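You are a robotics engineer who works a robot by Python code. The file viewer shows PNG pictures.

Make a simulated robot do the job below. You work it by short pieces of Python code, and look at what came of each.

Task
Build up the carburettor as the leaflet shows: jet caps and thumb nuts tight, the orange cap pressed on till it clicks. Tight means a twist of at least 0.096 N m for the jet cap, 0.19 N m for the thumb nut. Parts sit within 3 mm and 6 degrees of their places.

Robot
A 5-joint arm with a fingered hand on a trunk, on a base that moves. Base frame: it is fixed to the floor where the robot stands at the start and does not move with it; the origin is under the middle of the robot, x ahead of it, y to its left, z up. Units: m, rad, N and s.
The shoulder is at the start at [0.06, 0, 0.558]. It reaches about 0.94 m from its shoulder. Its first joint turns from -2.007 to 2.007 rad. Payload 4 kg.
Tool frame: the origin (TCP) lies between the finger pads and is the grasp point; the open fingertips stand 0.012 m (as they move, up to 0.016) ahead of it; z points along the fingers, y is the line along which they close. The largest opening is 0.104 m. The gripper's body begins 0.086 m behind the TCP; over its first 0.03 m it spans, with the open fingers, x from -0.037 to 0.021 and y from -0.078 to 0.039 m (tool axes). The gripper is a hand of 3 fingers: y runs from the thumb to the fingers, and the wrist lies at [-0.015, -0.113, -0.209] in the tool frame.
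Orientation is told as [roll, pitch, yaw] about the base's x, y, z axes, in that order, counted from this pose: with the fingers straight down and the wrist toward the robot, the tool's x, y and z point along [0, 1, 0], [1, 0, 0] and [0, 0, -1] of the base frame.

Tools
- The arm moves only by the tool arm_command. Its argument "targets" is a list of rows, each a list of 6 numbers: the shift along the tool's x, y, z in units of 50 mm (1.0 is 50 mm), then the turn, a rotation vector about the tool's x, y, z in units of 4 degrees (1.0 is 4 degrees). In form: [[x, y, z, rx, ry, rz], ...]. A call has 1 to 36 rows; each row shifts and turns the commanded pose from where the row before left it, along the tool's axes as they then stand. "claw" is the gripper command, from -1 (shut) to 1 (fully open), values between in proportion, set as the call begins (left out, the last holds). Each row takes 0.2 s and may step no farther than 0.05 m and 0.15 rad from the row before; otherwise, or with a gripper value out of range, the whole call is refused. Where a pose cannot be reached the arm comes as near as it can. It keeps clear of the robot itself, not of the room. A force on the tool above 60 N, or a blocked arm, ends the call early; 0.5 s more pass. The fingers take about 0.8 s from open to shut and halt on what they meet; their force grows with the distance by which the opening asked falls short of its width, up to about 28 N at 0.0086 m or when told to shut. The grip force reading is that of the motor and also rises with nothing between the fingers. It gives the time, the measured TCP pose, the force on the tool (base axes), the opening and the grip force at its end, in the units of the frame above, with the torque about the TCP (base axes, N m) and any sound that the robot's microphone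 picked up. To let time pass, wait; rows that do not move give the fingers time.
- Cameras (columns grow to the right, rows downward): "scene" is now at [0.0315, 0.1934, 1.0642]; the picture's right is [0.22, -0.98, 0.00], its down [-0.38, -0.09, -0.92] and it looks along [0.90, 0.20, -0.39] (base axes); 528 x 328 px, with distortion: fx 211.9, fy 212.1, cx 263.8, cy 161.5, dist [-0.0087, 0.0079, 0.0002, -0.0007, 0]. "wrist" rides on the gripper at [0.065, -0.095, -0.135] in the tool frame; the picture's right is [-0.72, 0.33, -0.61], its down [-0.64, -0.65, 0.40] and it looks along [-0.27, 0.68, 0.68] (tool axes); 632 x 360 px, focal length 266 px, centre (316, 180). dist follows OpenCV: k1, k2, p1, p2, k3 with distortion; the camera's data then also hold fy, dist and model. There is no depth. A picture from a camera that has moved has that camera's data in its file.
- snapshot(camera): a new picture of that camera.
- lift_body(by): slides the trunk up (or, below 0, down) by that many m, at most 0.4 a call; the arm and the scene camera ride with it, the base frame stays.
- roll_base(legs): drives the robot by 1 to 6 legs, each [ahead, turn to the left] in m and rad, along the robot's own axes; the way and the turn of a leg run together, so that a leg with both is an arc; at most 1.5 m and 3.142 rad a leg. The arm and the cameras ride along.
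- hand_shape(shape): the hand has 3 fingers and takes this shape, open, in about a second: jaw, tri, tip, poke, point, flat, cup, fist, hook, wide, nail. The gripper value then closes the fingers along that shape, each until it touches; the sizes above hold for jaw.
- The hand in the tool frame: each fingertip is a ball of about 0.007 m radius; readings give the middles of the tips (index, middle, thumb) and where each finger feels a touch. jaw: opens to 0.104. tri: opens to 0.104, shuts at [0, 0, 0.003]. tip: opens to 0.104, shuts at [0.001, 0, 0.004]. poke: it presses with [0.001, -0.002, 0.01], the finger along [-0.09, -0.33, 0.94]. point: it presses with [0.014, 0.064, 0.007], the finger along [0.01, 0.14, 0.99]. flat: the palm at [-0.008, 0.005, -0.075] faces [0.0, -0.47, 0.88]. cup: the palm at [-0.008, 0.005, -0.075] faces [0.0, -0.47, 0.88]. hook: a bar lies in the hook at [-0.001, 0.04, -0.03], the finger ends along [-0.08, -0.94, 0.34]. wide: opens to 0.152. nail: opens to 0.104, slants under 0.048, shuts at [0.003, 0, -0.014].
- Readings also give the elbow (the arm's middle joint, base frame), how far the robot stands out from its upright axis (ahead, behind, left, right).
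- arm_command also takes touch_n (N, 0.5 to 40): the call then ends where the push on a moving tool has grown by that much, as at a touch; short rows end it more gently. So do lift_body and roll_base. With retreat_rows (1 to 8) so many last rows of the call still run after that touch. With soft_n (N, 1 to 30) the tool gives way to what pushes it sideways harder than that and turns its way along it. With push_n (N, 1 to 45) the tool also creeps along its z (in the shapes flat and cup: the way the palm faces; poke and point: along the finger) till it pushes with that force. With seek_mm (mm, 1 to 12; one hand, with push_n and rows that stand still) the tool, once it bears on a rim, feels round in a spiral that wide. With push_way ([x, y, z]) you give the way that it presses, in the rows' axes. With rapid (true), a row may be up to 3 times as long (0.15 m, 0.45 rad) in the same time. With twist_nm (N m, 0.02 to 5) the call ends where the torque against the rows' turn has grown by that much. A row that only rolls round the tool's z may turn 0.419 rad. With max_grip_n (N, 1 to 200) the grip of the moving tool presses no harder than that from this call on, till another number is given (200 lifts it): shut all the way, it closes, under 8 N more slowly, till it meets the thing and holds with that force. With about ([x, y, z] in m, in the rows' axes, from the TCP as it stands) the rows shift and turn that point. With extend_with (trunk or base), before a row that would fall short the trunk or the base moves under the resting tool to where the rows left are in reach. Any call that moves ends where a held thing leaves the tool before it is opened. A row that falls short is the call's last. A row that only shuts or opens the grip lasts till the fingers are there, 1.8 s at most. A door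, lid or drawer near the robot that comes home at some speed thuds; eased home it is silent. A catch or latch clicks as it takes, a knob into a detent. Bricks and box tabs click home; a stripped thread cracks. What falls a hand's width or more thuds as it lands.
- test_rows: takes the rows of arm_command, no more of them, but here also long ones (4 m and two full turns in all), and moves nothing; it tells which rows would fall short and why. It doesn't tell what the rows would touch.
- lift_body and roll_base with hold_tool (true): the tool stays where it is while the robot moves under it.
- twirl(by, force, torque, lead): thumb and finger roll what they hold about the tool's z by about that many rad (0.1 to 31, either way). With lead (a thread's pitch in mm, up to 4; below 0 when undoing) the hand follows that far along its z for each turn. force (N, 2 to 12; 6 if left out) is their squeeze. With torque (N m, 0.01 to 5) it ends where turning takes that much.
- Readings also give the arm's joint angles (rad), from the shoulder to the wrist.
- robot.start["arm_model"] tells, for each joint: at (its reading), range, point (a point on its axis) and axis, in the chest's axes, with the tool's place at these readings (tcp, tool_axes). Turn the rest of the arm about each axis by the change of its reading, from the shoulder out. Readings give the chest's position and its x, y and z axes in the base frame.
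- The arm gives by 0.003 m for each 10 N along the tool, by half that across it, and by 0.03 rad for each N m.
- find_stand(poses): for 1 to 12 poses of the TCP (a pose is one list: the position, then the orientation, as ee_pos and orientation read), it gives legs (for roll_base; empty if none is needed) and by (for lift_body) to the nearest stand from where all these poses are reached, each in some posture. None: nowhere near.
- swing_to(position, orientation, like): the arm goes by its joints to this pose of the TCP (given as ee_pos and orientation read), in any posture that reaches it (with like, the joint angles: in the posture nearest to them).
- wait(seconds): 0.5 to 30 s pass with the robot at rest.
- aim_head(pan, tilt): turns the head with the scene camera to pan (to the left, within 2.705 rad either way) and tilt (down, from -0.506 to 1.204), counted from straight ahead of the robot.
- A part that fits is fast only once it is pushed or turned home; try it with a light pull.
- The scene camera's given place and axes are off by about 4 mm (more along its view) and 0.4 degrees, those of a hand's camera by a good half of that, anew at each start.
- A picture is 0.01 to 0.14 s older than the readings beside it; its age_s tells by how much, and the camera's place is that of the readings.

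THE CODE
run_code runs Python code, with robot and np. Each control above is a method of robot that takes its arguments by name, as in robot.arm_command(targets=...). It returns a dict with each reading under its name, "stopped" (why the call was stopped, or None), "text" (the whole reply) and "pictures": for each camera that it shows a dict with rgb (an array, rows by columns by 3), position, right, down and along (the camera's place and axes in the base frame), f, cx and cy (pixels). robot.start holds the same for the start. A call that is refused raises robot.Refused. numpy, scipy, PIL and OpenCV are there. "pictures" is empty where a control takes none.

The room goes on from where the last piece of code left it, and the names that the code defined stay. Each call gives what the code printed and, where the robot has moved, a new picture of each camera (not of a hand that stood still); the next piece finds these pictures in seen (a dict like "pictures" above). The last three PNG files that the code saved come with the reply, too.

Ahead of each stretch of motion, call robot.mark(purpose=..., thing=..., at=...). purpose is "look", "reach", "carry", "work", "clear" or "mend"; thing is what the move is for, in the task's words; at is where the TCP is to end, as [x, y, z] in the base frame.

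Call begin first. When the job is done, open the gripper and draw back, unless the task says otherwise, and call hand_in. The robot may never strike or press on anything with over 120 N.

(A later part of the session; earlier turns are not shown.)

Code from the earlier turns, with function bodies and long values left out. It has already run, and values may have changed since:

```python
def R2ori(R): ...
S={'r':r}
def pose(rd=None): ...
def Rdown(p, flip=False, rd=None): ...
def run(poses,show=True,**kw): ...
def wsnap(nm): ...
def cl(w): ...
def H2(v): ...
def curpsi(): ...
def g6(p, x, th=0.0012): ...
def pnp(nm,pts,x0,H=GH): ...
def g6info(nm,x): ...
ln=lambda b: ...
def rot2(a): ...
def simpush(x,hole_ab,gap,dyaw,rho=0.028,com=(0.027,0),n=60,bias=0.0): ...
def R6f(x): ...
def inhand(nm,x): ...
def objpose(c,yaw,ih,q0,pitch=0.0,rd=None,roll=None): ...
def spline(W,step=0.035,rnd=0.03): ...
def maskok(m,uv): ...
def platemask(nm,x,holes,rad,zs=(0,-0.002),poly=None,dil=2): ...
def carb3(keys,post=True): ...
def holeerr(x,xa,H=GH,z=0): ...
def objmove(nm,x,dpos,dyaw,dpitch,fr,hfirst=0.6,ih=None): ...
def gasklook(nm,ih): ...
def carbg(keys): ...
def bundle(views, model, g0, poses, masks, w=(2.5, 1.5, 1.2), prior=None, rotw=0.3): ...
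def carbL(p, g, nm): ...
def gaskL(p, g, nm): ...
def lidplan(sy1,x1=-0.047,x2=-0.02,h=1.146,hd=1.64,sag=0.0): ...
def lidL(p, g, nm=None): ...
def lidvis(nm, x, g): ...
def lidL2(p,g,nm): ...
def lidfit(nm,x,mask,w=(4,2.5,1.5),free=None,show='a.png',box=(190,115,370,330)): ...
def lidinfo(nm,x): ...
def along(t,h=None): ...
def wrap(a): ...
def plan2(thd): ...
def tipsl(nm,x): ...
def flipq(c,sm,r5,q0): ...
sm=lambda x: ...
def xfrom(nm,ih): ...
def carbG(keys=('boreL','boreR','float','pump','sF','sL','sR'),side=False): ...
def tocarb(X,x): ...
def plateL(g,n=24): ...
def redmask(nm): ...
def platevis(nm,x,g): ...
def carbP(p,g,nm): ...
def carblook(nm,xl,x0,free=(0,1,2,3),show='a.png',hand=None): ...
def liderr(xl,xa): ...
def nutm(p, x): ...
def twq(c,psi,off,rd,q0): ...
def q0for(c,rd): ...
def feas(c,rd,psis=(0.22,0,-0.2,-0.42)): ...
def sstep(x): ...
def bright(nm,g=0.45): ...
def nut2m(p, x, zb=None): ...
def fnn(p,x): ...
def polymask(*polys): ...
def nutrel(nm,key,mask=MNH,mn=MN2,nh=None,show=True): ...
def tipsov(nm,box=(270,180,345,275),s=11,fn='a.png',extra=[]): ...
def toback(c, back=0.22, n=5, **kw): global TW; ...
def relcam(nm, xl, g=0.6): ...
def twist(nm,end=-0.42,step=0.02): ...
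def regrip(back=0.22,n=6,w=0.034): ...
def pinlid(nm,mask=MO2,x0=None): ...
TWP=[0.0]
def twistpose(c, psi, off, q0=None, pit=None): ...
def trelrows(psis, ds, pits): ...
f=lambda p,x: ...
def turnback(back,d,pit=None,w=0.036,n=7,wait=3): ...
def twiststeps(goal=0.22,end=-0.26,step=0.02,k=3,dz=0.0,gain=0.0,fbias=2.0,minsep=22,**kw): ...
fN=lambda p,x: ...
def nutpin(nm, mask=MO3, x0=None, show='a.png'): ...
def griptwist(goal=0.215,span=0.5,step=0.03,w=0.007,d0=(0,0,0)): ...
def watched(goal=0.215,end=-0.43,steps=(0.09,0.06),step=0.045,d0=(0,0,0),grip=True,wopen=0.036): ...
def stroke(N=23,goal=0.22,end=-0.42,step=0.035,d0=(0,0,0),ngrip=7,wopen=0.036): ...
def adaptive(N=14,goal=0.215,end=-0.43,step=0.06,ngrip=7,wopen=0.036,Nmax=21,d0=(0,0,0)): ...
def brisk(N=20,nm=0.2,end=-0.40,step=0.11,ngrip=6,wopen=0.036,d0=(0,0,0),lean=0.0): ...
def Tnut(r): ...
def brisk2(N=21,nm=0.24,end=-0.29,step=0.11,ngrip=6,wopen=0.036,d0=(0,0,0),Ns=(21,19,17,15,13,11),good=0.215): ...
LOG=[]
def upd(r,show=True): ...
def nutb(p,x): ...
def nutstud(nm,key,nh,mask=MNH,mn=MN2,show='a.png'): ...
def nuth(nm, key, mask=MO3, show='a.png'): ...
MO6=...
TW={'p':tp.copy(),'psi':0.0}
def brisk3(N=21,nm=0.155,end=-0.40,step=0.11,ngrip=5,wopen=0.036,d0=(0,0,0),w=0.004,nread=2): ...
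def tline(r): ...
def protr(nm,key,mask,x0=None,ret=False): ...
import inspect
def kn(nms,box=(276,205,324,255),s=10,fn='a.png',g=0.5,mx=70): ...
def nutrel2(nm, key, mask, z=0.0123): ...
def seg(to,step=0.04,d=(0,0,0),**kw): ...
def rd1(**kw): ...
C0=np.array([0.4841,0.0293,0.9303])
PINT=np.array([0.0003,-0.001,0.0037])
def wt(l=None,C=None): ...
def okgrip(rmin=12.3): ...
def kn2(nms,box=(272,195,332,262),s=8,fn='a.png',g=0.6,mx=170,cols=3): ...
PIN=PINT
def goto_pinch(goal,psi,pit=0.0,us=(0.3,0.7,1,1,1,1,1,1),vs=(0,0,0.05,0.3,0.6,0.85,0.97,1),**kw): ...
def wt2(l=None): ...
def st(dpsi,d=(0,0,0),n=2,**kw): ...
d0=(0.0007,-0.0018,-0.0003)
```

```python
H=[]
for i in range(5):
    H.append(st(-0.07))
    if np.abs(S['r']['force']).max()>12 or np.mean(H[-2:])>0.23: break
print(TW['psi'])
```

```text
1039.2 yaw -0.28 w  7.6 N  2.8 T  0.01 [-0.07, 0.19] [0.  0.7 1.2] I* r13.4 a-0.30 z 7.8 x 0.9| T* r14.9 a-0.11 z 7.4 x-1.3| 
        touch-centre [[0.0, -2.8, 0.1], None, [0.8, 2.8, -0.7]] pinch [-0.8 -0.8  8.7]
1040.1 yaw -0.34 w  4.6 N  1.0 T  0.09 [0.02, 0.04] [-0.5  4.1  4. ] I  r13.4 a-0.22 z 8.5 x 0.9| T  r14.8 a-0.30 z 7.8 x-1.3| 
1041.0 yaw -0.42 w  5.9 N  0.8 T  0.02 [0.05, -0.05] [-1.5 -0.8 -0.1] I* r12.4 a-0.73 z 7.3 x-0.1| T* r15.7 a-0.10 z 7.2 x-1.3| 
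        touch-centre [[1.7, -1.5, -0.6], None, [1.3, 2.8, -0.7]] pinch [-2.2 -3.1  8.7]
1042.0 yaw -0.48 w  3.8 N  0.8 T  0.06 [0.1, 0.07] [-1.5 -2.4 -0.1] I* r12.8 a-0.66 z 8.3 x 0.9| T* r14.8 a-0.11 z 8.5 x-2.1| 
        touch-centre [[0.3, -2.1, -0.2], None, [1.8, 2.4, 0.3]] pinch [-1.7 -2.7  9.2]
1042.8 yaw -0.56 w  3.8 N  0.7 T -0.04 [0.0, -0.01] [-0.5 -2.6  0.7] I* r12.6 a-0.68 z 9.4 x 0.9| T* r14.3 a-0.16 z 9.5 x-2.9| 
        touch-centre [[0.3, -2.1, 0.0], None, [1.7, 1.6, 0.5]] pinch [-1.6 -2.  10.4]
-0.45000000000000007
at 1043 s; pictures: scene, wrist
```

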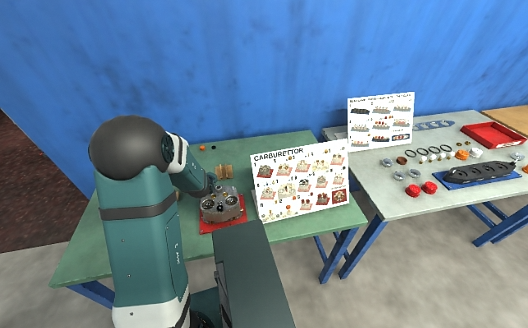

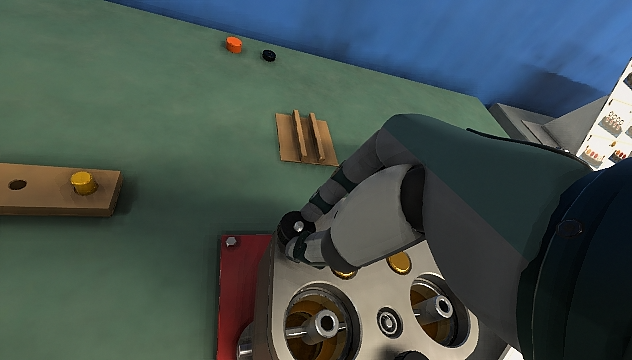

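```python
for l in LOG:
    if l['shape']=='tip':
        t=np.array(l['fingertips'])*1000
        print(l['time'],'w %5.1f  tips-14 %5.1f  N %4.1f'%(l['gripper_width']*1000,t[0,1]-t[2,1]-14,l['grip_force']),t[1],'touch' if l.get('touch') else '')
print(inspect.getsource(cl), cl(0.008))
```

```text
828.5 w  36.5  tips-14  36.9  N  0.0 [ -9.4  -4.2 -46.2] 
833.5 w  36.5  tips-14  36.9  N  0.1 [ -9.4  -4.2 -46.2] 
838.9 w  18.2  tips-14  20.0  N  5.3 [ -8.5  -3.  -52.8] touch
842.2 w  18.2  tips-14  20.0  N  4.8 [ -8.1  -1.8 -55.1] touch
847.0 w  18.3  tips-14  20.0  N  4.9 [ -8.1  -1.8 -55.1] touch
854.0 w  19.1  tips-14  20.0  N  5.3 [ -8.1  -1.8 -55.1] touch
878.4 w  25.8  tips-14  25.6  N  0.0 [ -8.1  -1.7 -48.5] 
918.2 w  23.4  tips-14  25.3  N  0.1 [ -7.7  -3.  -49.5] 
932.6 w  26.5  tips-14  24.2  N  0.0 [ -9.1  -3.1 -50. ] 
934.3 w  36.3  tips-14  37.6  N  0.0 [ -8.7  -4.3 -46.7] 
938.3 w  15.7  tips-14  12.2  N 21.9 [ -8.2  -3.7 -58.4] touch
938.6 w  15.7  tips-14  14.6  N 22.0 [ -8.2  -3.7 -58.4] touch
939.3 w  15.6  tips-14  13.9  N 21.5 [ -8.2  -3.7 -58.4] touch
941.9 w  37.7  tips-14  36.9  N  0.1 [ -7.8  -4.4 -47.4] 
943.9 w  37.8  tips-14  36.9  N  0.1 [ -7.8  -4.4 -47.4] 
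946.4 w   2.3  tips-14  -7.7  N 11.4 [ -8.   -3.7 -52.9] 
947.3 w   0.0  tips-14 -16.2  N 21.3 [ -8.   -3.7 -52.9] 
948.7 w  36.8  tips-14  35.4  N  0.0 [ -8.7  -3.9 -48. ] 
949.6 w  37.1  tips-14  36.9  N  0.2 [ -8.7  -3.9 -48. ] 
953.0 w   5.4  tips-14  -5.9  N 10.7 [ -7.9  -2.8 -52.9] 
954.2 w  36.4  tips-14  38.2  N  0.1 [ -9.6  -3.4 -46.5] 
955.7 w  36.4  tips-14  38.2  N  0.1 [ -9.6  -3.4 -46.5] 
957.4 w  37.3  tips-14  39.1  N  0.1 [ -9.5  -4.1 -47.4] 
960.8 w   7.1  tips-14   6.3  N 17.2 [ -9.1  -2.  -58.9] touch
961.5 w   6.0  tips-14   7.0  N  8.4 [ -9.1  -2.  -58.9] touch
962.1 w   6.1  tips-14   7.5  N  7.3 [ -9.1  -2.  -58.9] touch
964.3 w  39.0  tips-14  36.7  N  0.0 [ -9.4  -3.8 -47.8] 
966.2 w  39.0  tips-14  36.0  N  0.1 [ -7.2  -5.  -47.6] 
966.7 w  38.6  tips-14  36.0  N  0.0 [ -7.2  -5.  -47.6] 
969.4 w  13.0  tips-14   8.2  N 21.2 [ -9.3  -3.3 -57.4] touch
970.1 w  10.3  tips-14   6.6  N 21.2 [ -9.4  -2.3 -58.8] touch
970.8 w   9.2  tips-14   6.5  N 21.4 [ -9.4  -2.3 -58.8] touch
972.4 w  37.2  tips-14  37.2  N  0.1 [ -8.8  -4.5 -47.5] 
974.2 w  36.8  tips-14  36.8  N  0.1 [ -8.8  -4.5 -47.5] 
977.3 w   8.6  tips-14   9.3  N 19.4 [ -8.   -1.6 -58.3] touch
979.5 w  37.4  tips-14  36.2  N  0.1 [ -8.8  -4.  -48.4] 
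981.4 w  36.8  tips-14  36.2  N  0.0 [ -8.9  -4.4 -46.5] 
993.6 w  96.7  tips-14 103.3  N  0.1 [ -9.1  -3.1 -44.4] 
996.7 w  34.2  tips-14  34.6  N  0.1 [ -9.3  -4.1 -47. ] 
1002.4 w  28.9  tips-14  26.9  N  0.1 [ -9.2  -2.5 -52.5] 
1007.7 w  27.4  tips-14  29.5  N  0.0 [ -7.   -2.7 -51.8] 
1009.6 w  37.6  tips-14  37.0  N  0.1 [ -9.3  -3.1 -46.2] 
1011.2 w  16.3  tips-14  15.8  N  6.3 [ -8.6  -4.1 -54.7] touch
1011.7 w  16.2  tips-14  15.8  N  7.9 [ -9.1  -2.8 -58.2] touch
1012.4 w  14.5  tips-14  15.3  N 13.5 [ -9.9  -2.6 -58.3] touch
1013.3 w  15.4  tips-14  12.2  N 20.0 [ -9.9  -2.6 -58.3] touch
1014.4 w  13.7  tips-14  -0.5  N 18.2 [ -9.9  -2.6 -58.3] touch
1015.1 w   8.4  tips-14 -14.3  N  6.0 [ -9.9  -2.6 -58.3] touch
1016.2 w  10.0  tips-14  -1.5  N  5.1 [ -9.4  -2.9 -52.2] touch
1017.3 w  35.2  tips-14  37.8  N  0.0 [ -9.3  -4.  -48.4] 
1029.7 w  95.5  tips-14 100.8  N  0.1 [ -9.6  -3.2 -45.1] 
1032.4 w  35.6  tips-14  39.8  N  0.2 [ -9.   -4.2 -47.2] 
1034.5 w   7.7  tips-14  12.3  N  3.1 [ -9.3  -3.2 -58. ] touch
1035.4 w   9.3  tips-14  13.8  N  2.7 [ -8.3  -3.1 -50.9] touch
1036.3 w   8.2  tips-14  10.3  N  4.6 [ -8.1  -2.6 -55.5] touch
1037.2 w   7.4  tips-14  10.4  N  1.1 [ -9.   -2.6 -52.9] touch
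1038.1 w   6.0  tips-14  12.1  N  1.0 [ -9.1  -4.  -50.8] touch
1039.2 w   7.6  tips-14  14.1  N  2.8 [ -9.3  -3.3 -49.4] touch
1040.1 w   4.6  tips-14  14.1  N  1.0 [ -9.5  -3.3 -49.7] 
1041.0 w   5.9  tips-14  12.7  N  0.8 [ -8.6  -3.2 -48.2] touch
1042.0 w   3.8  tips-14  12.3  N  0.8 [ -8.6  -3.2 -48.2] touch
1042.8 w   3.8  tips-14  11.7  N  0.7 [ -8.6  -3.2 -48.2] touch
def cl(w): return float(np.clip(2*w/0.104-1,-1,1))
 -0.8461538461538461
at 1043 s; pictures: none, as the robot has not moved
```

```python
wsnap('c11'); kn2(['nA10','c10','c11'],box=(270,195,335,268),s=7,cols=3); print(S['r']['text'])
```

```text
time: 1042.8
ee_pos: [0.4826, 0.0255, 0.9441]
orientation: [0.339, 0.003, -0.555]
force: [-0.5, -2.6, 0.7]
wrist_torque: [0.0, -0.01, -0.04]
gripper_width: 0.0038
grip_force: 0.7
shape: tip
fingertips: [[0.0009, 0.0118, 0.0049], [-0.0086, -0.0032, -0.0482], [-0.0029, -0.0139, 0.0036]]
touch: [[0.0012, 0.0097, 0.0049], -, [-0.0012, -0.0123, 0.0041]]
joint angles: [1.765, 0.435, 0.0, 2.248, 0.0, -0.255, 0.532]
elbow: [0.1543, 0.0368, 1.4392]
joints allow a turn about the tool's z of: [0.0, 0.0]
trunk travel left (down, up): [-0.659, 0.331]
robot x, y, heading: [-0.0176, 0.0063, 1.625]
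stands out: [0.286, 0.286, 0.326, 0.531]
chest position: [-0.0189, 0.0044, 1.1461]
chest axes: [[-0.0562, 0.9984, 0.0006], [-0.9984, -0.0562, -0.0009], [-0.0009, -0.0007, 1.0]]
head pan, tilt: [-1.85, 0.75]
stops so far: 3, the hardest at 85 N
at 1043 s; pictures: a.png
```

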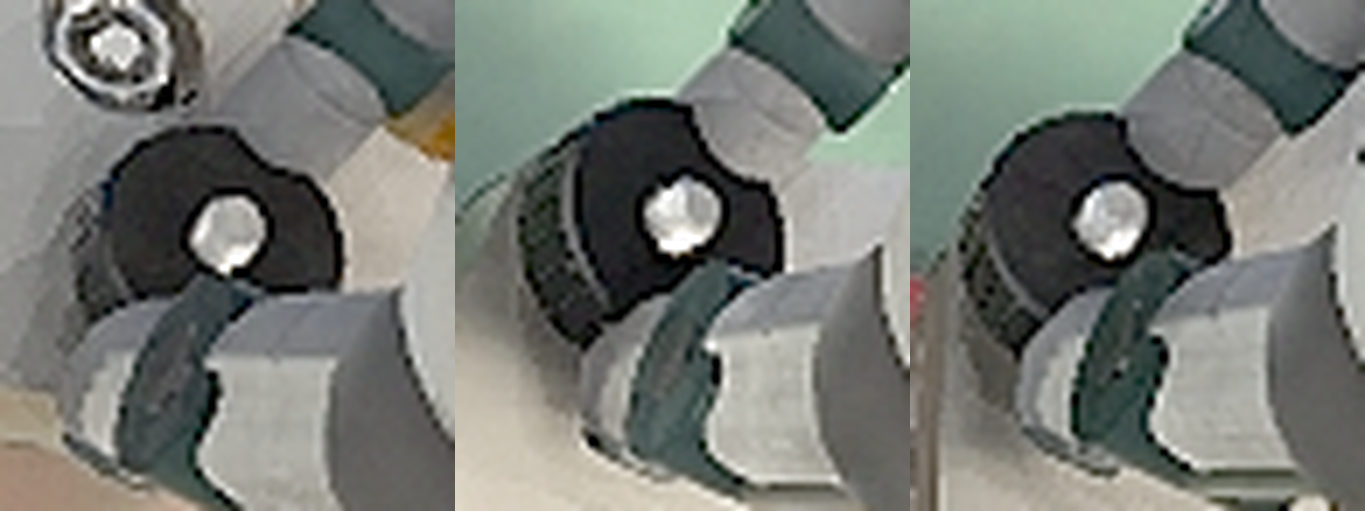

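```python
def raw():
    l=S['r']; t=np.array(l['fingertips'])*1000; print('     tips-14 %.1f'%(t[0,1]-t[2,1]-14),t[1],l['wrist_torque'])
r=upd(robot.arm_command(targets=[[0]*6]*3,claw=cl(0.017)),False); wt2(); raw()
r=upd(robot.arm_command(targets=[[0]*6]*2,claw=cl(0.022)),False); wt2(); raw()
```

```text
1044.5 yaw -0.56 w 14.4 N  1.8 T  0.02 [0.02, 0.03] [-2.9 -3.2  3.6] I* r14.0 a-0.73 z 8.6 x-0.5| T* r13.9 a-0.29 z10.0 x-1.2| 
        touch-centre [[1.7, -3.3, -0.8], None, [1.6, 1.7, 0.4]] pinch [-1.4 -1.5  9.6]
     tips-14 13.2 [ -9.   -4.  -53.1] [0.02, 0.03, 0.02]
1046.5 yaw -0.56 w 22.9 N  0.0 T -0.02 [0.0, 0.03] [-2.4 -1.6  3.2] I  r19.7 a-0.47 z 9.2 x 1.5| T  r20.0 a-0.55 z10.2 x 0.2| 
     tips-14 25.7 [ -8.1  -3.1 -48.4] [0.0, 0.03, -0.02]
at 1046 s; pictures: scene, wrist
```

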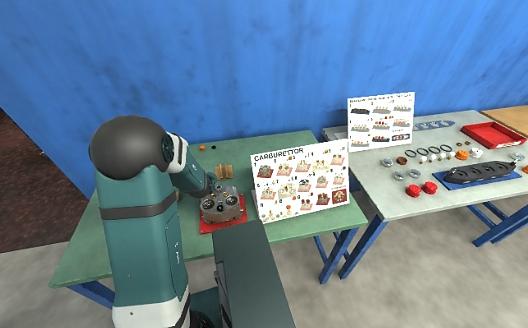

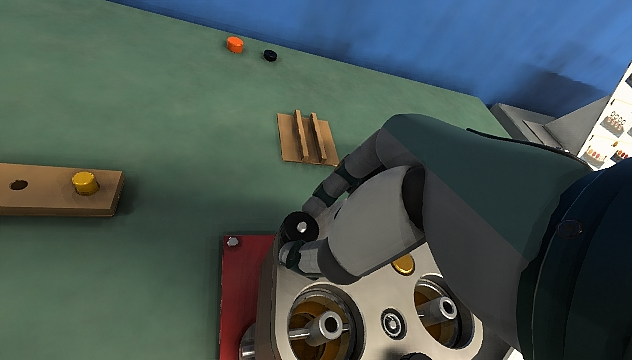

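```python
C0=np.array([0.4834,0.0287,0.9303])
tp,tR=pose(); c=tp+tR@PIN; d=C0+[0,0,0.0083]-c; print(d*1000)
turnback(-0.04,d,w=0.034,n=5,wait=1); wt2(); tp,tR=pose(); print((tp+tR@PIN-C0)*1000)
wsnap('c12'); nutrel2('c12','sL',MO6); kn2(['c2','c12'],box=(270,195,335,268),s=7,cols=2)
```

```text
[-0.6389 -0.9185 -1.3134]
t 1048.3 pos [0.4854, 0.0253, 0.9423] ori [0.028, 0.002, -0.147] F [-1.3, -0.2, 6.2] T [0.1, 0.19, 0.0] w 0.033 g 0.1 stop None
1048.3 yaw -0.15 w 33.0 N  0.1 T -0.00 [0.1, 0.19] [-1.3 -0.2  6.2] I  r26.6 a-0.29 z 7.4 x-0.9| T  r22.9 a-0.01 z 9.3 x-0.1| 
[ 1.0626 -2.8533  8.3119]
Traceback (most recent call last):
  File "code330", line 4, in <module>
    wsnap('c12'); nutrel2('c12','sL',MO6); kn2(['c2','c12'],box=(270,195,335,268),s=7,cols=2)
                  ~~~~~~~^^^^^^^^^^^^^^^^
  File "code308", line 9, in nutrel2
    b=fitm([nm+'b'],f,[pin[0],pin[1],zz],free=[0,1],w=(2.5,1.5,1.2),masks={nm+'b':mask},show=None)
KeyError: 'c12b'
at 1048 s; pictures: scene, wrist
```

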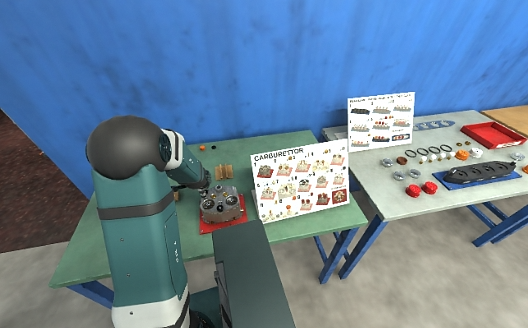

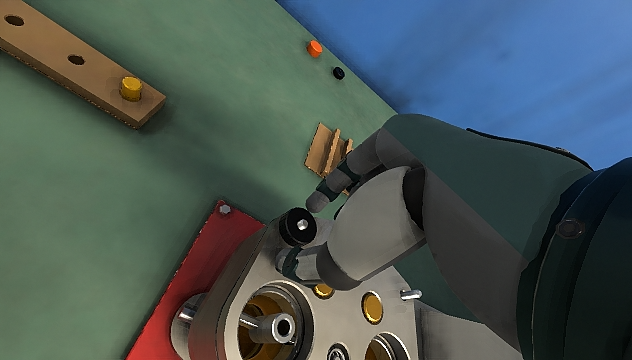

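```python
ds=[(-0.0003,0.0008,0.0016),(-0.0008,0.002,0.0018),(-0.0008,0.0022,0.0016)]
upd(robot.arm_command(targets=trelrows([TW['psi']]*3,ds,[0]*3)),False); wt2(); tp,tR=pose(); print((tp+tR@PIN-C0)*1000)
wsnap('c13'); R,pin,xn=nuth('c13','sL',MO6,show=None); nutrel2('c13','sL',MO6); kn2(['c2','c12','c13'],box=(270,195,335,268),s=7,cols=3)
```

```text
1049.6 yaw -0.14 w 32.6 N  0.1 T -0.02 [-0.02, 0.01] [ 0.3 -0.6 -0.3] I  r23.5 a-0.17 z 7.8 x-0.9| T  r25.6 a-0.15 z 9.7 x-0.1| 
[-1.3374  0.8521  8.7127]
fit [425.1 -27.3 931.7  -1.6   0.    0. ] med 0.18 n 132
yaw,roll,pitch [-0.9  0.   0. ]
fit [58.3 57.9 12.3] med 0.12 n 72
pinch [56.4286 57.9662  7.6104] pinch-nut [-1.8601  0.1069] nut top 12.307982299818686
fit [485.2  29.  942. ] med 0.2 n 32
fit [485.3  28.9 942.6] med 0.17 n 70
fit [484.9  29.2 943.2] med 0.14 n 71
[[-2.6949  0.7092 -2.6687]
 [-2.789   0.8299 -3.2687]
 [-2.3973  0.5301 -3.8687]] pin [0.4825 0.0297 0.9393] [0.4821 0.0296 0.939 ]
at 1050 s; pictures: scene, wrist, a.png
```

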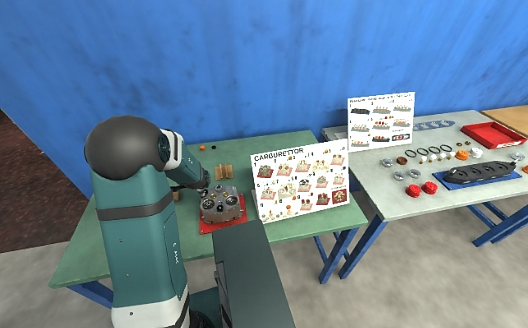

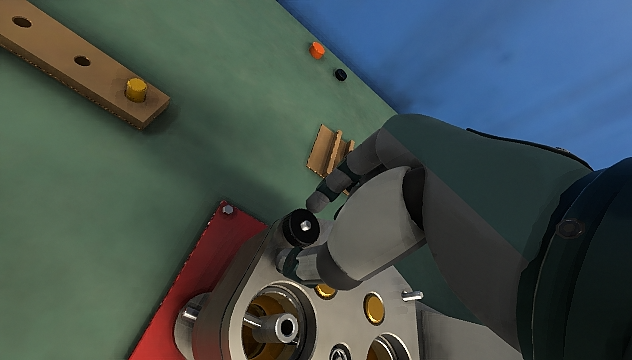

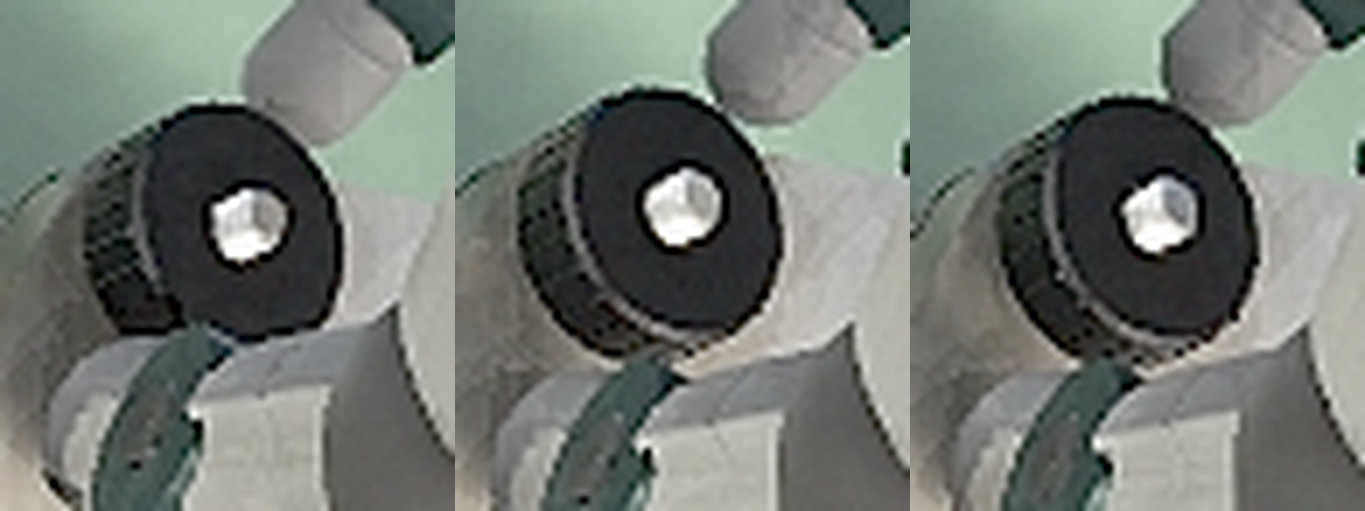

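```python
C0=np.array([0.4838,0.0291,0.9313])
p0=TW['psi']; d0=np.array([0.0012,0,0.0])
psis=[p0]*6+[p0-0.05,p0-0.14,p0-0.24,p0-0.34]; ds=[d0]*6+[d0+[0,-y,0] for y in (0.0006,0.0012,0.0017,0.002)]
r=upd(robot.arm_command(targets=trelrows(psis,ds,[0]*10),claw=cl(0.004),max_grip_n=21,twist_nm=0.2),False); T=wt2(); raw()
TW['psi']=curpsi() if r['stopped'] else psis[-1]
if np.abs(r['force']).max()<18 and not r['stopped']:
    r=upd(robot.arm_command(targets=[[0]*6],max_grip_n=11),False); wt2(); raw()
else:
    r=upd(robot.arm_command(targets=[[0]*6],max_grip_n=11),False); wt2(); raw()
```

```text
1052.0 yaw -0.48 w 13.5 N 21.0 T  0.12 [0.02, 0.01] [0.7 3.2 1. ] I* r11.8 a-0.29 z 7.7 x 1.1| T* r15.0 a-0.37 z 8.6 x-2.4| 
        touch-centre [[0.1, -0.3, -0.4], None, [0.2, 4.2, -0.2]] pinch [0.8 1.  8.1]
     tips-14 12.5 [ -7.7  -3.2 -58.9] [0.02, 0.01, 0.12]
1052.7 yaw -0.48 w 11.5 N 12.2 T  0.29 [0.38, -0.6] [0.1 2.6 1.7] I* r11.6 a-0.17 z 7.6 x 2.6| T* r14.2 a-0.29 z 8.2 x-3.2| 
        touch-centre [[0.5, -0.7, 0.2], None, [1.2, 2.5, 0.2]] pinch [1.  0.8 7.3]
     tips-14 11.0 [ -8.1  -1.6 -58.9] [0.38, -0.6, 0.27]
at 1053 s; pictures: scene, wrist
```

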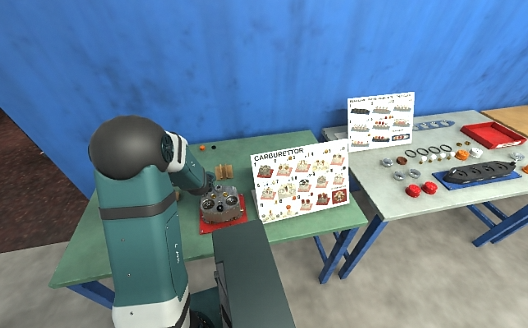

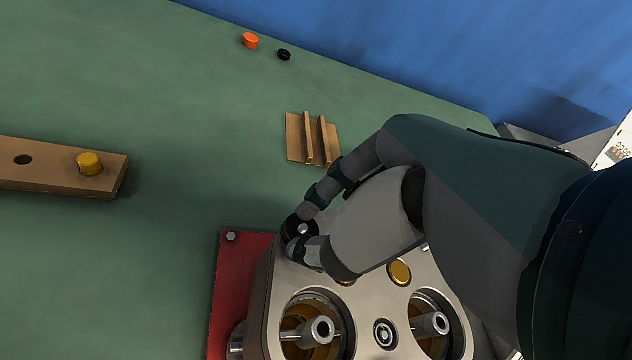

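```python
ex=np.array([0.46,0.887,0]); H=[]
for i in range(5):
    H.append(st(0,d=-0.001*ex,n=1)); raw()
    l=S['r']
    if np.abs(l['force']).max()>18 or (len(H)>=3 and np.mean(H[-3:])>0.24): break
print(np.round(H,2))
```

```text
1053.3 yaw -0.48 w  9.8 N 10.8 T  0.10 [0.02, 0.01] [1.7 2.3 0.5] I* r13.3 a-0.36 z 8.6 x 2.2| T* r12.4 a-0.21 z 8.5 x-2.6| 
        touch-centre [[-0.8, -0.5, 0.3], None, [0.8, 1.9, -0.1]] pinch [ 1.4 -1.1  8.5]
     tips-14 11.1 [ -8.1  -1.6 -58.9] [0.02, 0.01, 0.09]
1054.0 yaw -0.48 w  9.8 N  7.8 T  0.03 [0.02, 0.02] [-0.3 -2.1 -0.5] I* r12.0 a-0.62 z 6.1 x 2.2| T* r13.5 a-0.01 z 6.7 x-2.0| 
        touch-centre [[0.0, -1.0, -0.1], None, [0.7, 1.0, 0.6]] pinch [-1.3 -3.4  6.1]
     tips-14 9.9 [ -8.1  -1.6 -58.9] [0.02, 0.02, 0.03]
1054.7 yaw -0.48 w  9.3 N  6.7 T  0.02 [0.01, -0.01] [-1.6 -4.   1.8] I* r12.5 a-0.74 z 8.5 x 1.5| T* r14.1 a 0.07 z 9.5 x-2.4| 
        touch-centre [[-0.7, -1.1, 0.2], None, [1.1, 2.4, 1.4]] pinch [-0.9 -4.4  8.3]
     tips-14 10.0 [ -8.2  -1.3 -58.5] [0.01, -0.01, 0.03]
1055.3 yaw -0.49 w  8.3 N 10.9 T -0.05 [-0.04, 0.02] [-0.7 -4.6  0. ] I* r12.1 a-0.85 z 8.1 x 2.3| T* r12.4 a 0.13 z 7.9 x-0.5| 
        touch-centre [[0.2, -0.9, 0.2], None, [-0.5, 1.4, -0.5]] pinch [-1.6 -6.2  7.4]
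     tips-14 7.4 [ -8.2  -1.3 -58.5] [-0.04, 0.02, -0.05]
1055.9 yaw -0.49 w  7.1 N 11.4 T -0.03 [-0.05, 0.01] [-0.4 -5.9  0.3] I* r11.4 a-0.94 z 6.4 x 1.7| T* r13.5 a 0.45 z 6.0 x-4.1| 
        touch-centre [[1.5, -1.2, -0.6], None, [3.3, 0.7, -0.8]] pinch [-2.  -6.2  6.1]
     tips-14 4.2 [ -8.2  -1.3 -58.5] [-0.05, 0.01, -0.04]
[ 0.1   0.03  0.02 -0.05 -0.03]
at 1056 s; pictures: scene, wrist
```

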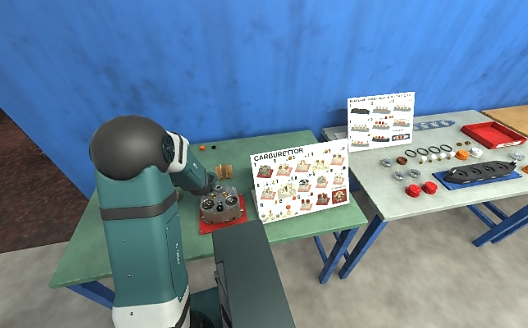

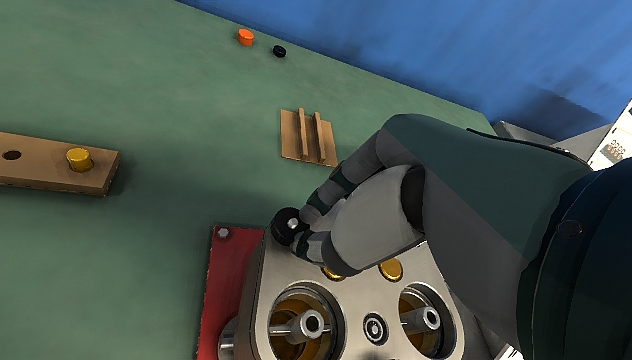

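```python
ex=np.array([0.46,0.887,0])
upd(robot.arm_command(targets=trelrows([TW['psi']]*4,[0.002*ex+[0,0,0.0005],0.004*ex+[0,0,0.001],0.005*ex+[0,0,0.001],0.005*ex+[0,0,0.001]],[0]*4),claw=cl(0.034)),False); wt2()
tp,tR=pose(); c=tp+tR@PIN; d=C0+[0,0,0.0082]-c; print(d*1000)
turnback(0.2,d,w=0.034,n=6,wait=0); wt2(); tp,tR=pose(); print((tp+tR@PIN-C0)*1000)
wsnap('c14'); R,pin,xn=nuth('c14','sL',MO6,show=None); nutrel2('c14','sL',MO6); kn2(['c3','c14'],box=(270,195,335,268),s=7,cols=2)
```

```text
1057.1 yaw -0.48 w 34.1 N  0.0 T  0.00 [0.01, 0.01] [ 0.1 -0.2  0.3] I  r24.3 a-0.55 z 6.7 x 0.3| T  r24.1 a-0.41 z 7.4 x 0.3| 
[1.2831 1.382  0.8759]
t 1058.7 pos [0.4854, 0.0276, 0.9428] ori [-0.137, 0.001, 0.092] F [0.1, -0.4, -0.5] T [0.02, 0.0, 0.0] w 0.0334 g 0.1 stop None
1058.7 yaw  0.09 w 33.4 N  0.1 T -0.00 [0.02, 0.0] [ 0.1 -0.4 -0.5] I  r25.2 a 0.02 z 7.2 x 0.3| T  r23.1 a 0.17 z 7.9 x 0.3| 
[ 0.6197 -1.7995  7.7947]
fit [425.  -27.9 931.   -1.5   0.    0. ] med 0.22 n 129
yaw,roll,pitch [-0.88  0.    0.  ]
fit [58.2 57.9 12.3] med 0.12 n 72
pinch [58.2283 56.7686  8.9588] pinch-nut [ 0.003  -1.1336] nut top 12.284116484011731
fit [485.2  28.5 942. ] med 0.2 n 72
fit [484.7  28.8 942.6] med 0.15 n 72
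fit [484.2  29.1 943.2] med 0.12 n 71
[[-1.053  -0.5015 -2.0647]
 [-0.5587 -0.8028 -2.6647]
 [-0.0681 -1.1012 -3.2647]] pin [0.4841 0.028  0.9399] [0.4844 0.0273 0.9391]
at 1059 s; pictures: scene, wrist, a.png
```

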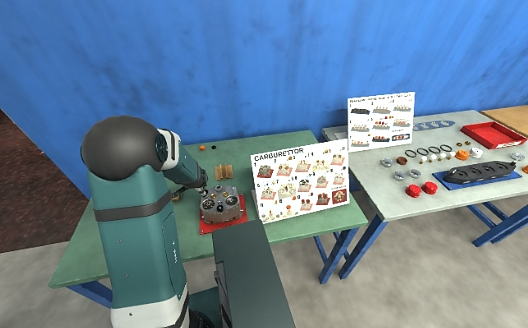

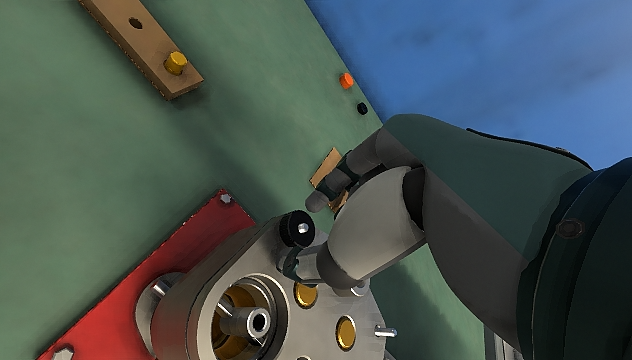

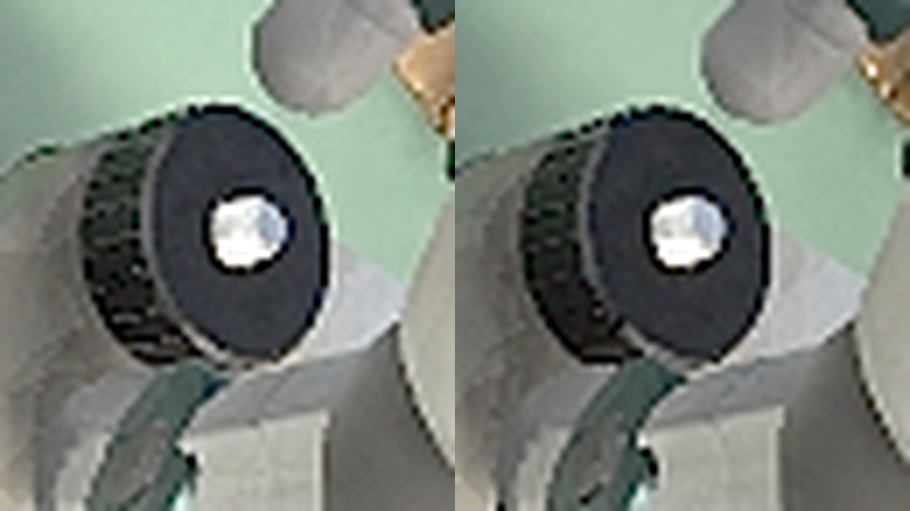

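```python
def meanr():
    l=S['r']; t=np.array(l['fingertips'])*1000; return np.linalg.norm(t[0]-t[2])/2
d0=(-0.0002,0.0012,-0.0002)
r=upd(robot.arm_command(targets=trelrows([TW['psi']]*3,[d0]*3,[0]*3),claw=cl(0.022),max_grip_n=200),False); wt2(); raw()
for w in (0.0188,0.0156):
    r=upd(robot.arm_command(targets=[[0]*6],claw=cl(w)),False); wt2(); raw()
```

```text
1059.8 yaw  0.10 w 22.5 N  8.7 T -0.03 [-0.01, 0.02] [-1.1 -0.6  0.6] I* r17.6 a 0.09 z 9.0 x 0.5| T* r16.4 a 0.12 z 9.1 x 0.2| 
        touch-centre [[1.0, -4.6, 0.2], None, [-1.1, 5.2, 0.5]] pinch [ 1.7 -0.3  8.2]
     tips-14 20.0 [ -9.4  -2.3 -51.9] [-0.01, 0.02, -0.03]
1060.5 yaw  0.10 w 22.6 N  8.6 T -0.03 [-0.01, 0.01] [-1.9 -0.5  0.1] I* r18.1 a 0.07 z 8.3 x 0.1| T* r16.4 a 0.11 z 9.1 x 0.2| 
        touch-centre [[0.8, -5.6, -0.6], None, [-1.2, 5.1, 0.4]] pinch [ 1.7 -0.1  8.2]
     tips-14 20.5 [ -8.6  -2.4 -56.7] [-0.01, 0.01, -0.03]
1061.2 yaw  0.09 w 20.5 N 19.1 T -0.08 [0.01, 0.03] [-1.3 -0.2  0.1] I* r16.5 a 0.00 z 9.0 x-0.6| T* r16.2 a 0.12 z 8.3 x 0.6| 
        touch-centre [[1.5, -3.4, -0.3], None, [-0.1, 4.8, -0.8]] pinch [ 1.2 -0.6  8.2]
     tips-14 18.7 [ -8.1  -2.7 -58.3] [0.01, 0.03, -0.08]
at 1061 s; pictures: scene, wrist
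```

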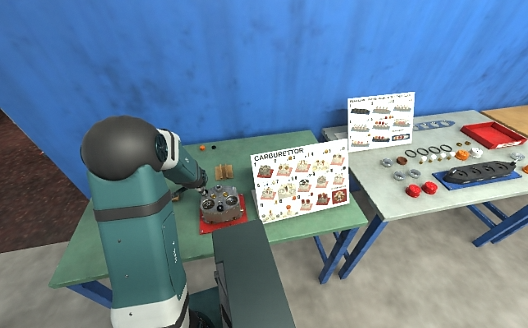

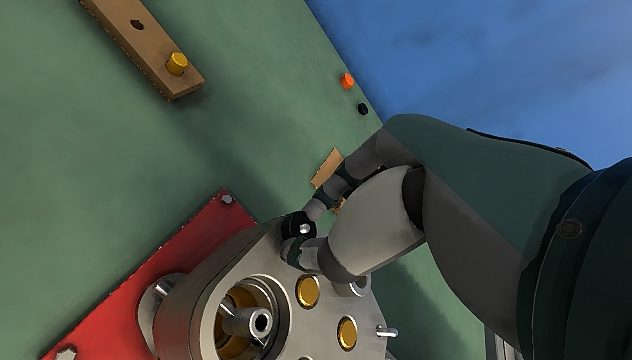

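```python
H=[]
for i in range(8):
    H.append(st(-0.05,n=1)); raw()
    l=S['r']
    if np.abs(l['force']).max()>9 or meanr()<14.6 or (len(H)>=2 and np.mean(H[-2:])>0.22): break
print(np.round(H,2),meanr())
```

```text
1061.9 yaw  0.04 w 20.4 N 14.2 T -0.02 [0.01, -0.05] [-1.5 -1.2  0.4] I* r16.7 a 0.14 z 9.6 x 1.9| T* r15.9 a 0.07 z 8.6 x 0.0| 
        touch-centre [[0.4, -3.4, 0.6], None, [-1.0, 5.4, -0.3]] pinch [ 1.4 -0.1  8.4]
     tips-14 18.5 [ -9.8  -3.6 -58.4] [0.01, -0.05, -0.02]
1062.6 yaw -0.01 w 18.6 N 13.0 T  0.01 [0.0, -0.04] [-0.1  0.   0.3] I* r16.6 a 0.03 z 7.9 x 1.3| T* r16.4 a 0.11 z 8.9 x-1.3| 
        touch-centre [[1.2, -4.7, -0.1], None, [0.0, 5.5, -0.5]] pinch [ 1.7 -0.3  8.5]
     tips-14 18.9 [ -9.8  -3.6 -58.4] [0.0, -0.04, 0.01]
1063.3 yaw -0.05 w 19.6 N 13.1 T  0.04 [-0.03, -0.02] [-0.7  0.7 -0.4] I* r16.3 a-0.04 z 8.9 x-0.3| T* r15.6 a 0.07 z 9.0 x-2.5| 
        touch-centre [[0.5, -3.6, 0.0], None, [1.0, 4.6, -0.5]] pinch [1.4 0.7 8.3]
     tips-14 17.7 [ -9.8  -3.6 -58.4] [-0.03, -0.02, 0.04]
1063.9 yaw -0.11 w 19.6 N 14.5 T  0.06 [-0.03, 0.04] [-0.9  1.5  0.5] I* r16.5 a-0.10 z 8.8 x-0.3| T* r15.4 a 0.03 z 9.0 x-2.5| 
        touch-centre [[0.1, -3.7, 0.8], None, [-0.3, 5.1, 0.3]] pinch [1.6 0.5 8.3]
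     tips-14 17.7 [ -9.8  -3.6 -58.4] [-0.03, 0.04, 0.06]
1064.5 yaw -0.15 w 19.7 N 14.0 T  0.10 [0.0, 0.01] [-2.7  0.9  0. ] I* r16.6 a-0.13 z 8.9 x-0.3| T* r14.9 a-0.02 z 8.4 x-2.6| 
        touch-centre [[0.2, -3.4, -0.4], None, [0.4, 4.6, -0.1]] pinch [1.8 0.7 8.3]
     tips-14 17.3 [ -9.8  -3.6 -58.4] [0.0, 0.01, 0.1]
1065.7 yaw -0.20 w 19.7 N 14.2 T  0.11 [-0.01, 0.02] [-1.9  0.7  0. ] I* r16.3 a-0.22 z 9.1 x-0.3| T* r16.1 a-0.11 z 9.8 x-1.6| 
        touch-centre [[0.7, -3.2, -0.5], None, [0.8, 5.3, -0.9]] pinch [1.4 0.2 8.5]
     tips-14 18.3 [ -9.8  -3.6 -58.4] [-0.01, 0.02, 0.11]
1066.4 yaw -0.25 w 19.8 N 14.0 T  0.15 [0.01, -0.02] [-2.3  1.  -0.6] I* r16.0 a-0.26 z 9.6 x-0.3| T* r15.1 a-0.21 z10.4 x-0.7| 
        touch-centre [[0.4, -4.2, -0.2], None, [-0.1, 4.5, -0.1]] pinch [1.2 0.2 8.9]
     tips-14 17.1 [ -9.8  -3.6 -58.4] [0.01, -0.02, 0.15]
1067.1 yaw -0.30 w 19.4 N 11.0 T  0.19 [0.0, -0.04] [-0.2  0.5  0.2] I* r16.3 a-0.25 z 9.6 x 0.3| T* r16.2 a-0.29 z10.3 x-0.5| 
        touch-centre [[-0.6, -4.2, 0.1], None, [-0.2, 5.5, 0.7]] pinch [1.3 0.5 9.1]
     tips-14 18.5 [ -9.8  -3.6 -58.4] [0.0, -0.04, 0.19]
[-0.02  0.01  0.04  0.06  0.1   0.11  0.15  0.19] 16.26115002083186
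at 1067 s; pictures: scene, wrist
```

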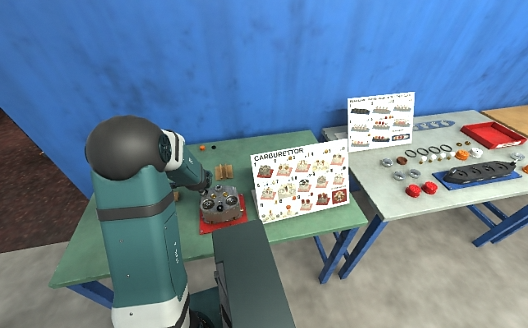

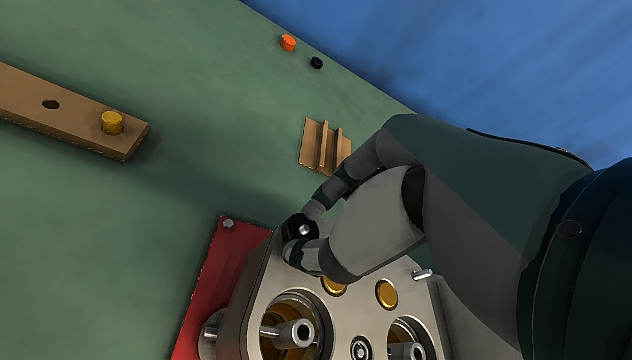

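```python
for i in range(6):
    H.append(st(-0.04,d=(0,0,-0.0002),n=1)); raw()
    l=S['r']
    if np.abs(l['force']).max()>9 or meanr()<14.6 or np.mean(H[-2:])>0.245 or H[-1]<0.12: break
print(np.round(H,2),meanr(),TW['psi'])
```

```text
1067.8 yaw -0.34 w 19.3 N 12.6 T  0.17 [-0.04, 0.0] [-2.2 -1.   0. ] I* r16.6 a-0.25 z 9.1 x 1.1| T* r16.2 a-0.33 z10.3 x-0.5| 
        touch-centre [[-1.4, -3.8, -0.1], None, [0.2, 4.8, 0.7]] pinch [1.3 0.4 9. ]
     tips-14 18.8 [ -9.8  -3.6 -58.4] [-0.04, 0.0, 0.17]
1068.4 yaw -0.38 w 19.2 N 12.3 T  0.20 [-0.01, -0.03] [-3.3  0.6 -0.1] I* r16.6 a-0.29 z 9.3 x 1.1| T* r16.2 a-0.36 z10.3 x-0.5| 
        touch-centre [[-1.0, -4.5, -0.7], None, [0.1, 5.0, 0.9]] pinch [1.3 0.2 9.1]
     tips-14 18.8 [ -9.8  -3.6 -58.4] [-0.01, -0.03, 0.2]
1068.8 yaw -0.42 w 19.5 N 12.6 T  0.21 [0.03, -0.02] [-1.4  0.4  1.8] I* r16.7 a-0.32 z 9.0 x 1.1| T* r16.2 a-0.41 z10.1 x-0.5| 
        touch-centre [[-1.3, -4.2, -0.3], None, [0.3, 4.8, 0.8]] pinch [1.3 0.3 8.9]
     tips-14 18.8 [ -9.8  -3.6 -58.4] [0.03, -0.02, 0.21]
1069.2 yaw -0.46 w 19.6 N 12.7 T  0.20 [-0.01, -0.05] [-0.2  0.5  2.3] I* r16.5 a-0.40 z 7.3 x-0.3| T* r17.0 a-0.48 z 8.8 x-0.5| 
        touch-centre [[-0.6, -3.9, -0.9], None, [1.2, 4.8, 0.7]] pinch [0.9 1.2 7.7]
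     tips-14 19.5 [ -9.8  -3.6 -58.4] [-0.01, -0.05, 0.2]
1069.6 yaw -0.50 w 19.7 N 12.9 T  0.19 [0.0, -0.01] [-1.3 -1.   2.4] I* r15.7 a-0.35 z 7.5 x 1.2| T* r17.2 a-0.51 z 8.9 x-0.5| 
        touch-centre [[-0.7, -3.6, -1.6], None, [2.0, 5.9, 0.5]] pinch [0.7 1.1 7.8]
     tips-14 18.7 [ -9.8  -3.6 -58.4] [0.0, -0.01, 0.19]
1070.0 yaw -0.54 w 19.7 N 12.8 T  0.19 [0.0, -0.04] [-3.8  0.   1.5] I* r15.7 a-0.38 z 7.5 x 1.2| T* r17.2 a-0.55 z 8.8 x-0.5| 
        touch-centre [[-1.5, -3.1, -0.4], None, [1.3, 5.3, 0.0]] pinch [0.8 1.1 7.8]
     tips-14 18.7 [ -9.8  -3.6 -58.4] [0.0, -0.04, 0.19]
[-0.02  0.01  0.04  0.06  0.1   0.11  0.15  0.19  0.17  0.2   0.21  0.2   0.19  0.19] 16.40571546748267 -0.43999999999999995
at 1070 s; pictures: scene, wrist
```

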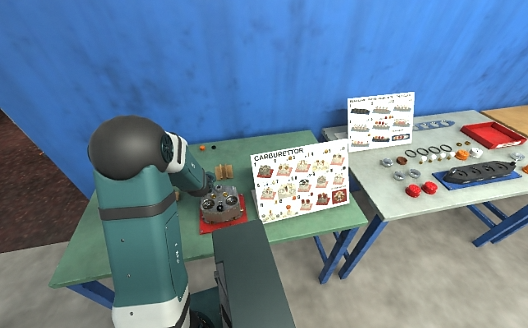

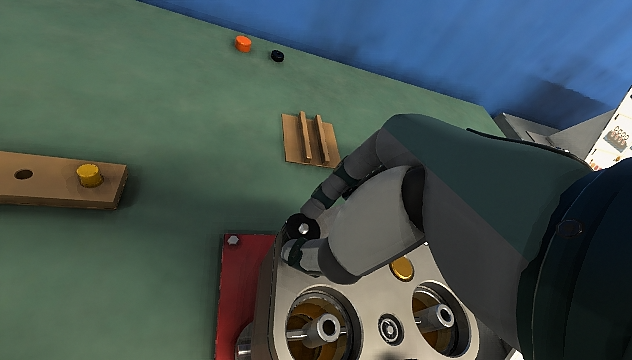

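```python
H.append(st(0,d=(0,0,0.0005),n=1,claw=cl(0.0124))); raw()
for i in range(4):
    l=S['r']
    if np.abs(l['force']).max()>9 or meanr()<14.6 or np.mean(H[-2:])>0.245 or H[-1]<0.1: break
    H.append(st(-0.04,n=1)); raw()
print(np.round(H,2),meanr(),TW['psi'])
if meanr()<14.6 or H[-1]<0.1:
    upd(robot.arm_command(targets=[[0]*6]*2,claw=cl(0.034)),False); wt2()
```

```text
1070.7 yaw -0.54 w 17.7 N 24.9 T  0.24 [-0.03, 0.0] [-1.3  1.4 -1.1] I* r15.1 a-0.36 z 9.4 x 1.1| T* r17.0 a-0.60 z 9.5 x-0.5| 
        touch-centre [[-0.6, -3.7, 0.2], None, [0.3, 4.6, 1.3]] pinch [1.4 1.9 7.9]
     tips-14 17.8 [ -9.8  -3.6 -58.4] [-0.03, 0.0, 0.24]
1071.4 yaw -0.58 w 18.4 N 26.0 T  0.20 [-0.03, -0.02] [-0.6  3.4  0.2] I* r15.1 a-0.46 z 8.8 x 1.8| T* r17.1 a-0.60 z 9.8 x 0.7| 
        touch-centre [[-0.6, -3.0, -1.4], None, [0.9, 5.0, 0.4]] pinch [0.1 0.4 8.4]
     tips-14 18.1 [ -9.8  -3.6 -58.4] [-0.03, -0.02, 0.2]
1072.1 yaw -0.62 w 18.5 N 19.2 T  0.14 [-0.04, -0.05] [-3.4 -1.9 -0.2] I* r15.2 a-0.50 z 8.7 x 1.7| T* r17.1 a-0.72 z10.5 x 2.2| 
        touch-centre [[0.7, -4.1, -0.6], None, [0.5, 5.2, 0.5]] pinch [0.  0.7 8.2]
     tips-14 18.1 [ -9.8  -3.6 -58.4] [-0.04, -0.05, 0.14]
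1072.7 yaw -0.66 w 18.6 N 19.9 T  0.31 [-0.07, -0.02] [-1.6 -1.4 -0.2] I* r14.5 a-0.59 z 9.3 x-0.3| T* r17.5 a-0.83 z 9.3 x 1.5| 
        touch-centre [[-0.9, -2.6, 0.6], None, [0.2, 5.1, -0.4]] pinch [1.1 1.8 8.4]
     tips-14 17.7 [ -9.8  -3.6 -58.4] [-0.07, -0.02, 0.31]
1073.3 yaw -0.70 w 19.5 N 21.5 T  0.20 [-0.05, 0.0] [-2.6 -2.1  0.4] I* r16.4 a-0.50 z 8.6 x 1.2| T* r17.9 a-0.89 z 8.9 x 1.5| 
        touch-centre [[-0.7, -4.8, -0.9], None, [-0.6, 5.6, -0.7]] pinch [1.1 2.3 8.1]
     tips-14 19.7 [ -9.8  -3.6 -58.4] [-0.05, 0.0, 0.2]
[-0.02  0.01  0.04  0.06  0.1   0.11  0.15  0.19  0.17  0.2   0.21  0.2   0.19  0.19  0.24  0.2   0.14  0.31  0.2 ] 16.85133525866719 -0.6
at 1073 s; pictures: scene, wrist
```

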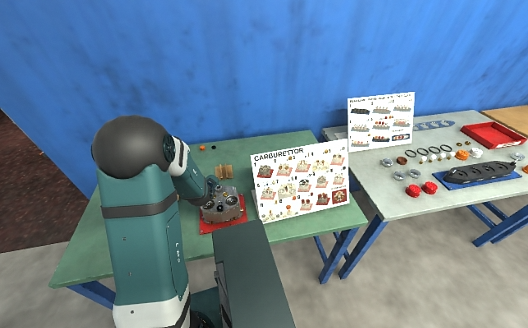

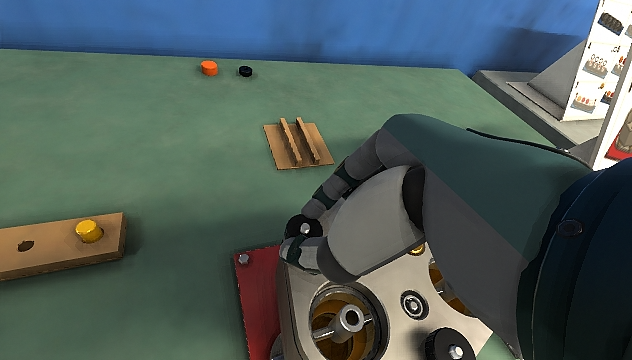

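```python
upd(robot.arm_command(targets=[[0]*6]*2,claw=cl(0.033)),False); wt2()
tp,tR=pose(); c=tp+tR@PIN; d=C0+[0.0004,0.0008,0.0083]-c; print(d*1000)
turnback(0.25,d,w=0.033,n=9,wait=0); wt2(); tp,tR=pose(); print((tp+tR@PIN-C0)*1000)
wsnap('c15'); R,pin,xn=nuth('c15','sL',MO6,show=None); nutrel2('c15','sL',MO6)
```

```text
1074.6 yaw -0.70 w 35.8 N  0.0 T  0.05 [-0.01, -0.04] [-1.3 -0.3  0.1] I  r24.8 a-0.69 z 7.9 x 0.1| T  r23.3 a-0.70 z 8.5 x-0.1| 
[-0.4292  0.9191  0.1214]
t 1076.9 pos [0.4852, 0.0307, 0.9438] ori [-0.17, -0.002, 0.143] F [0.6, 0.2, -0.2] T [0.0, 0.0, -0.01] w 0.0356 g 0.1 stop None
1076.9 yaw  0.14 w 35.6 N  0.1 T -0.01 [0.0, 0.0] [ 0.6  0.2 -0.2] I  r24.7 a 0.18 z 8.7 x 0.1| T  r22.3 a 0.08 z 9.3 x 0.5| 
[0.4646 1.1316 8.8006]
fit [425.7 -27.  930.6  -1.3   0.    0. ] med 0.23 n 145
yaw,roll,pitch [-0.74  0.    0.  ]
fit [58.4 57.8 12.3] med 0.14 n 70
pinch [58.095  58.3654  9.4179] pinch-nut [-0.3299  0.542 ] nut top 12.34010691692186
fit [485.7  29.6 942. ] med 0.18 n 69
fit [485.2  29.9 942.6] med 0.16 n 69
fit [484.6  30.2 943.2] med 0.13 n 70
[[-1.1517  1.0226 -1.9741]
 [-0.6172  0.7145 -2.5741]
 [-0.0828  0.4084 -3.1741]] pin [0.4846 0.0306 0.94  ] [0.4843 0.0302 0.9401]
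at 1077 s; pictures: scene, wrist
```

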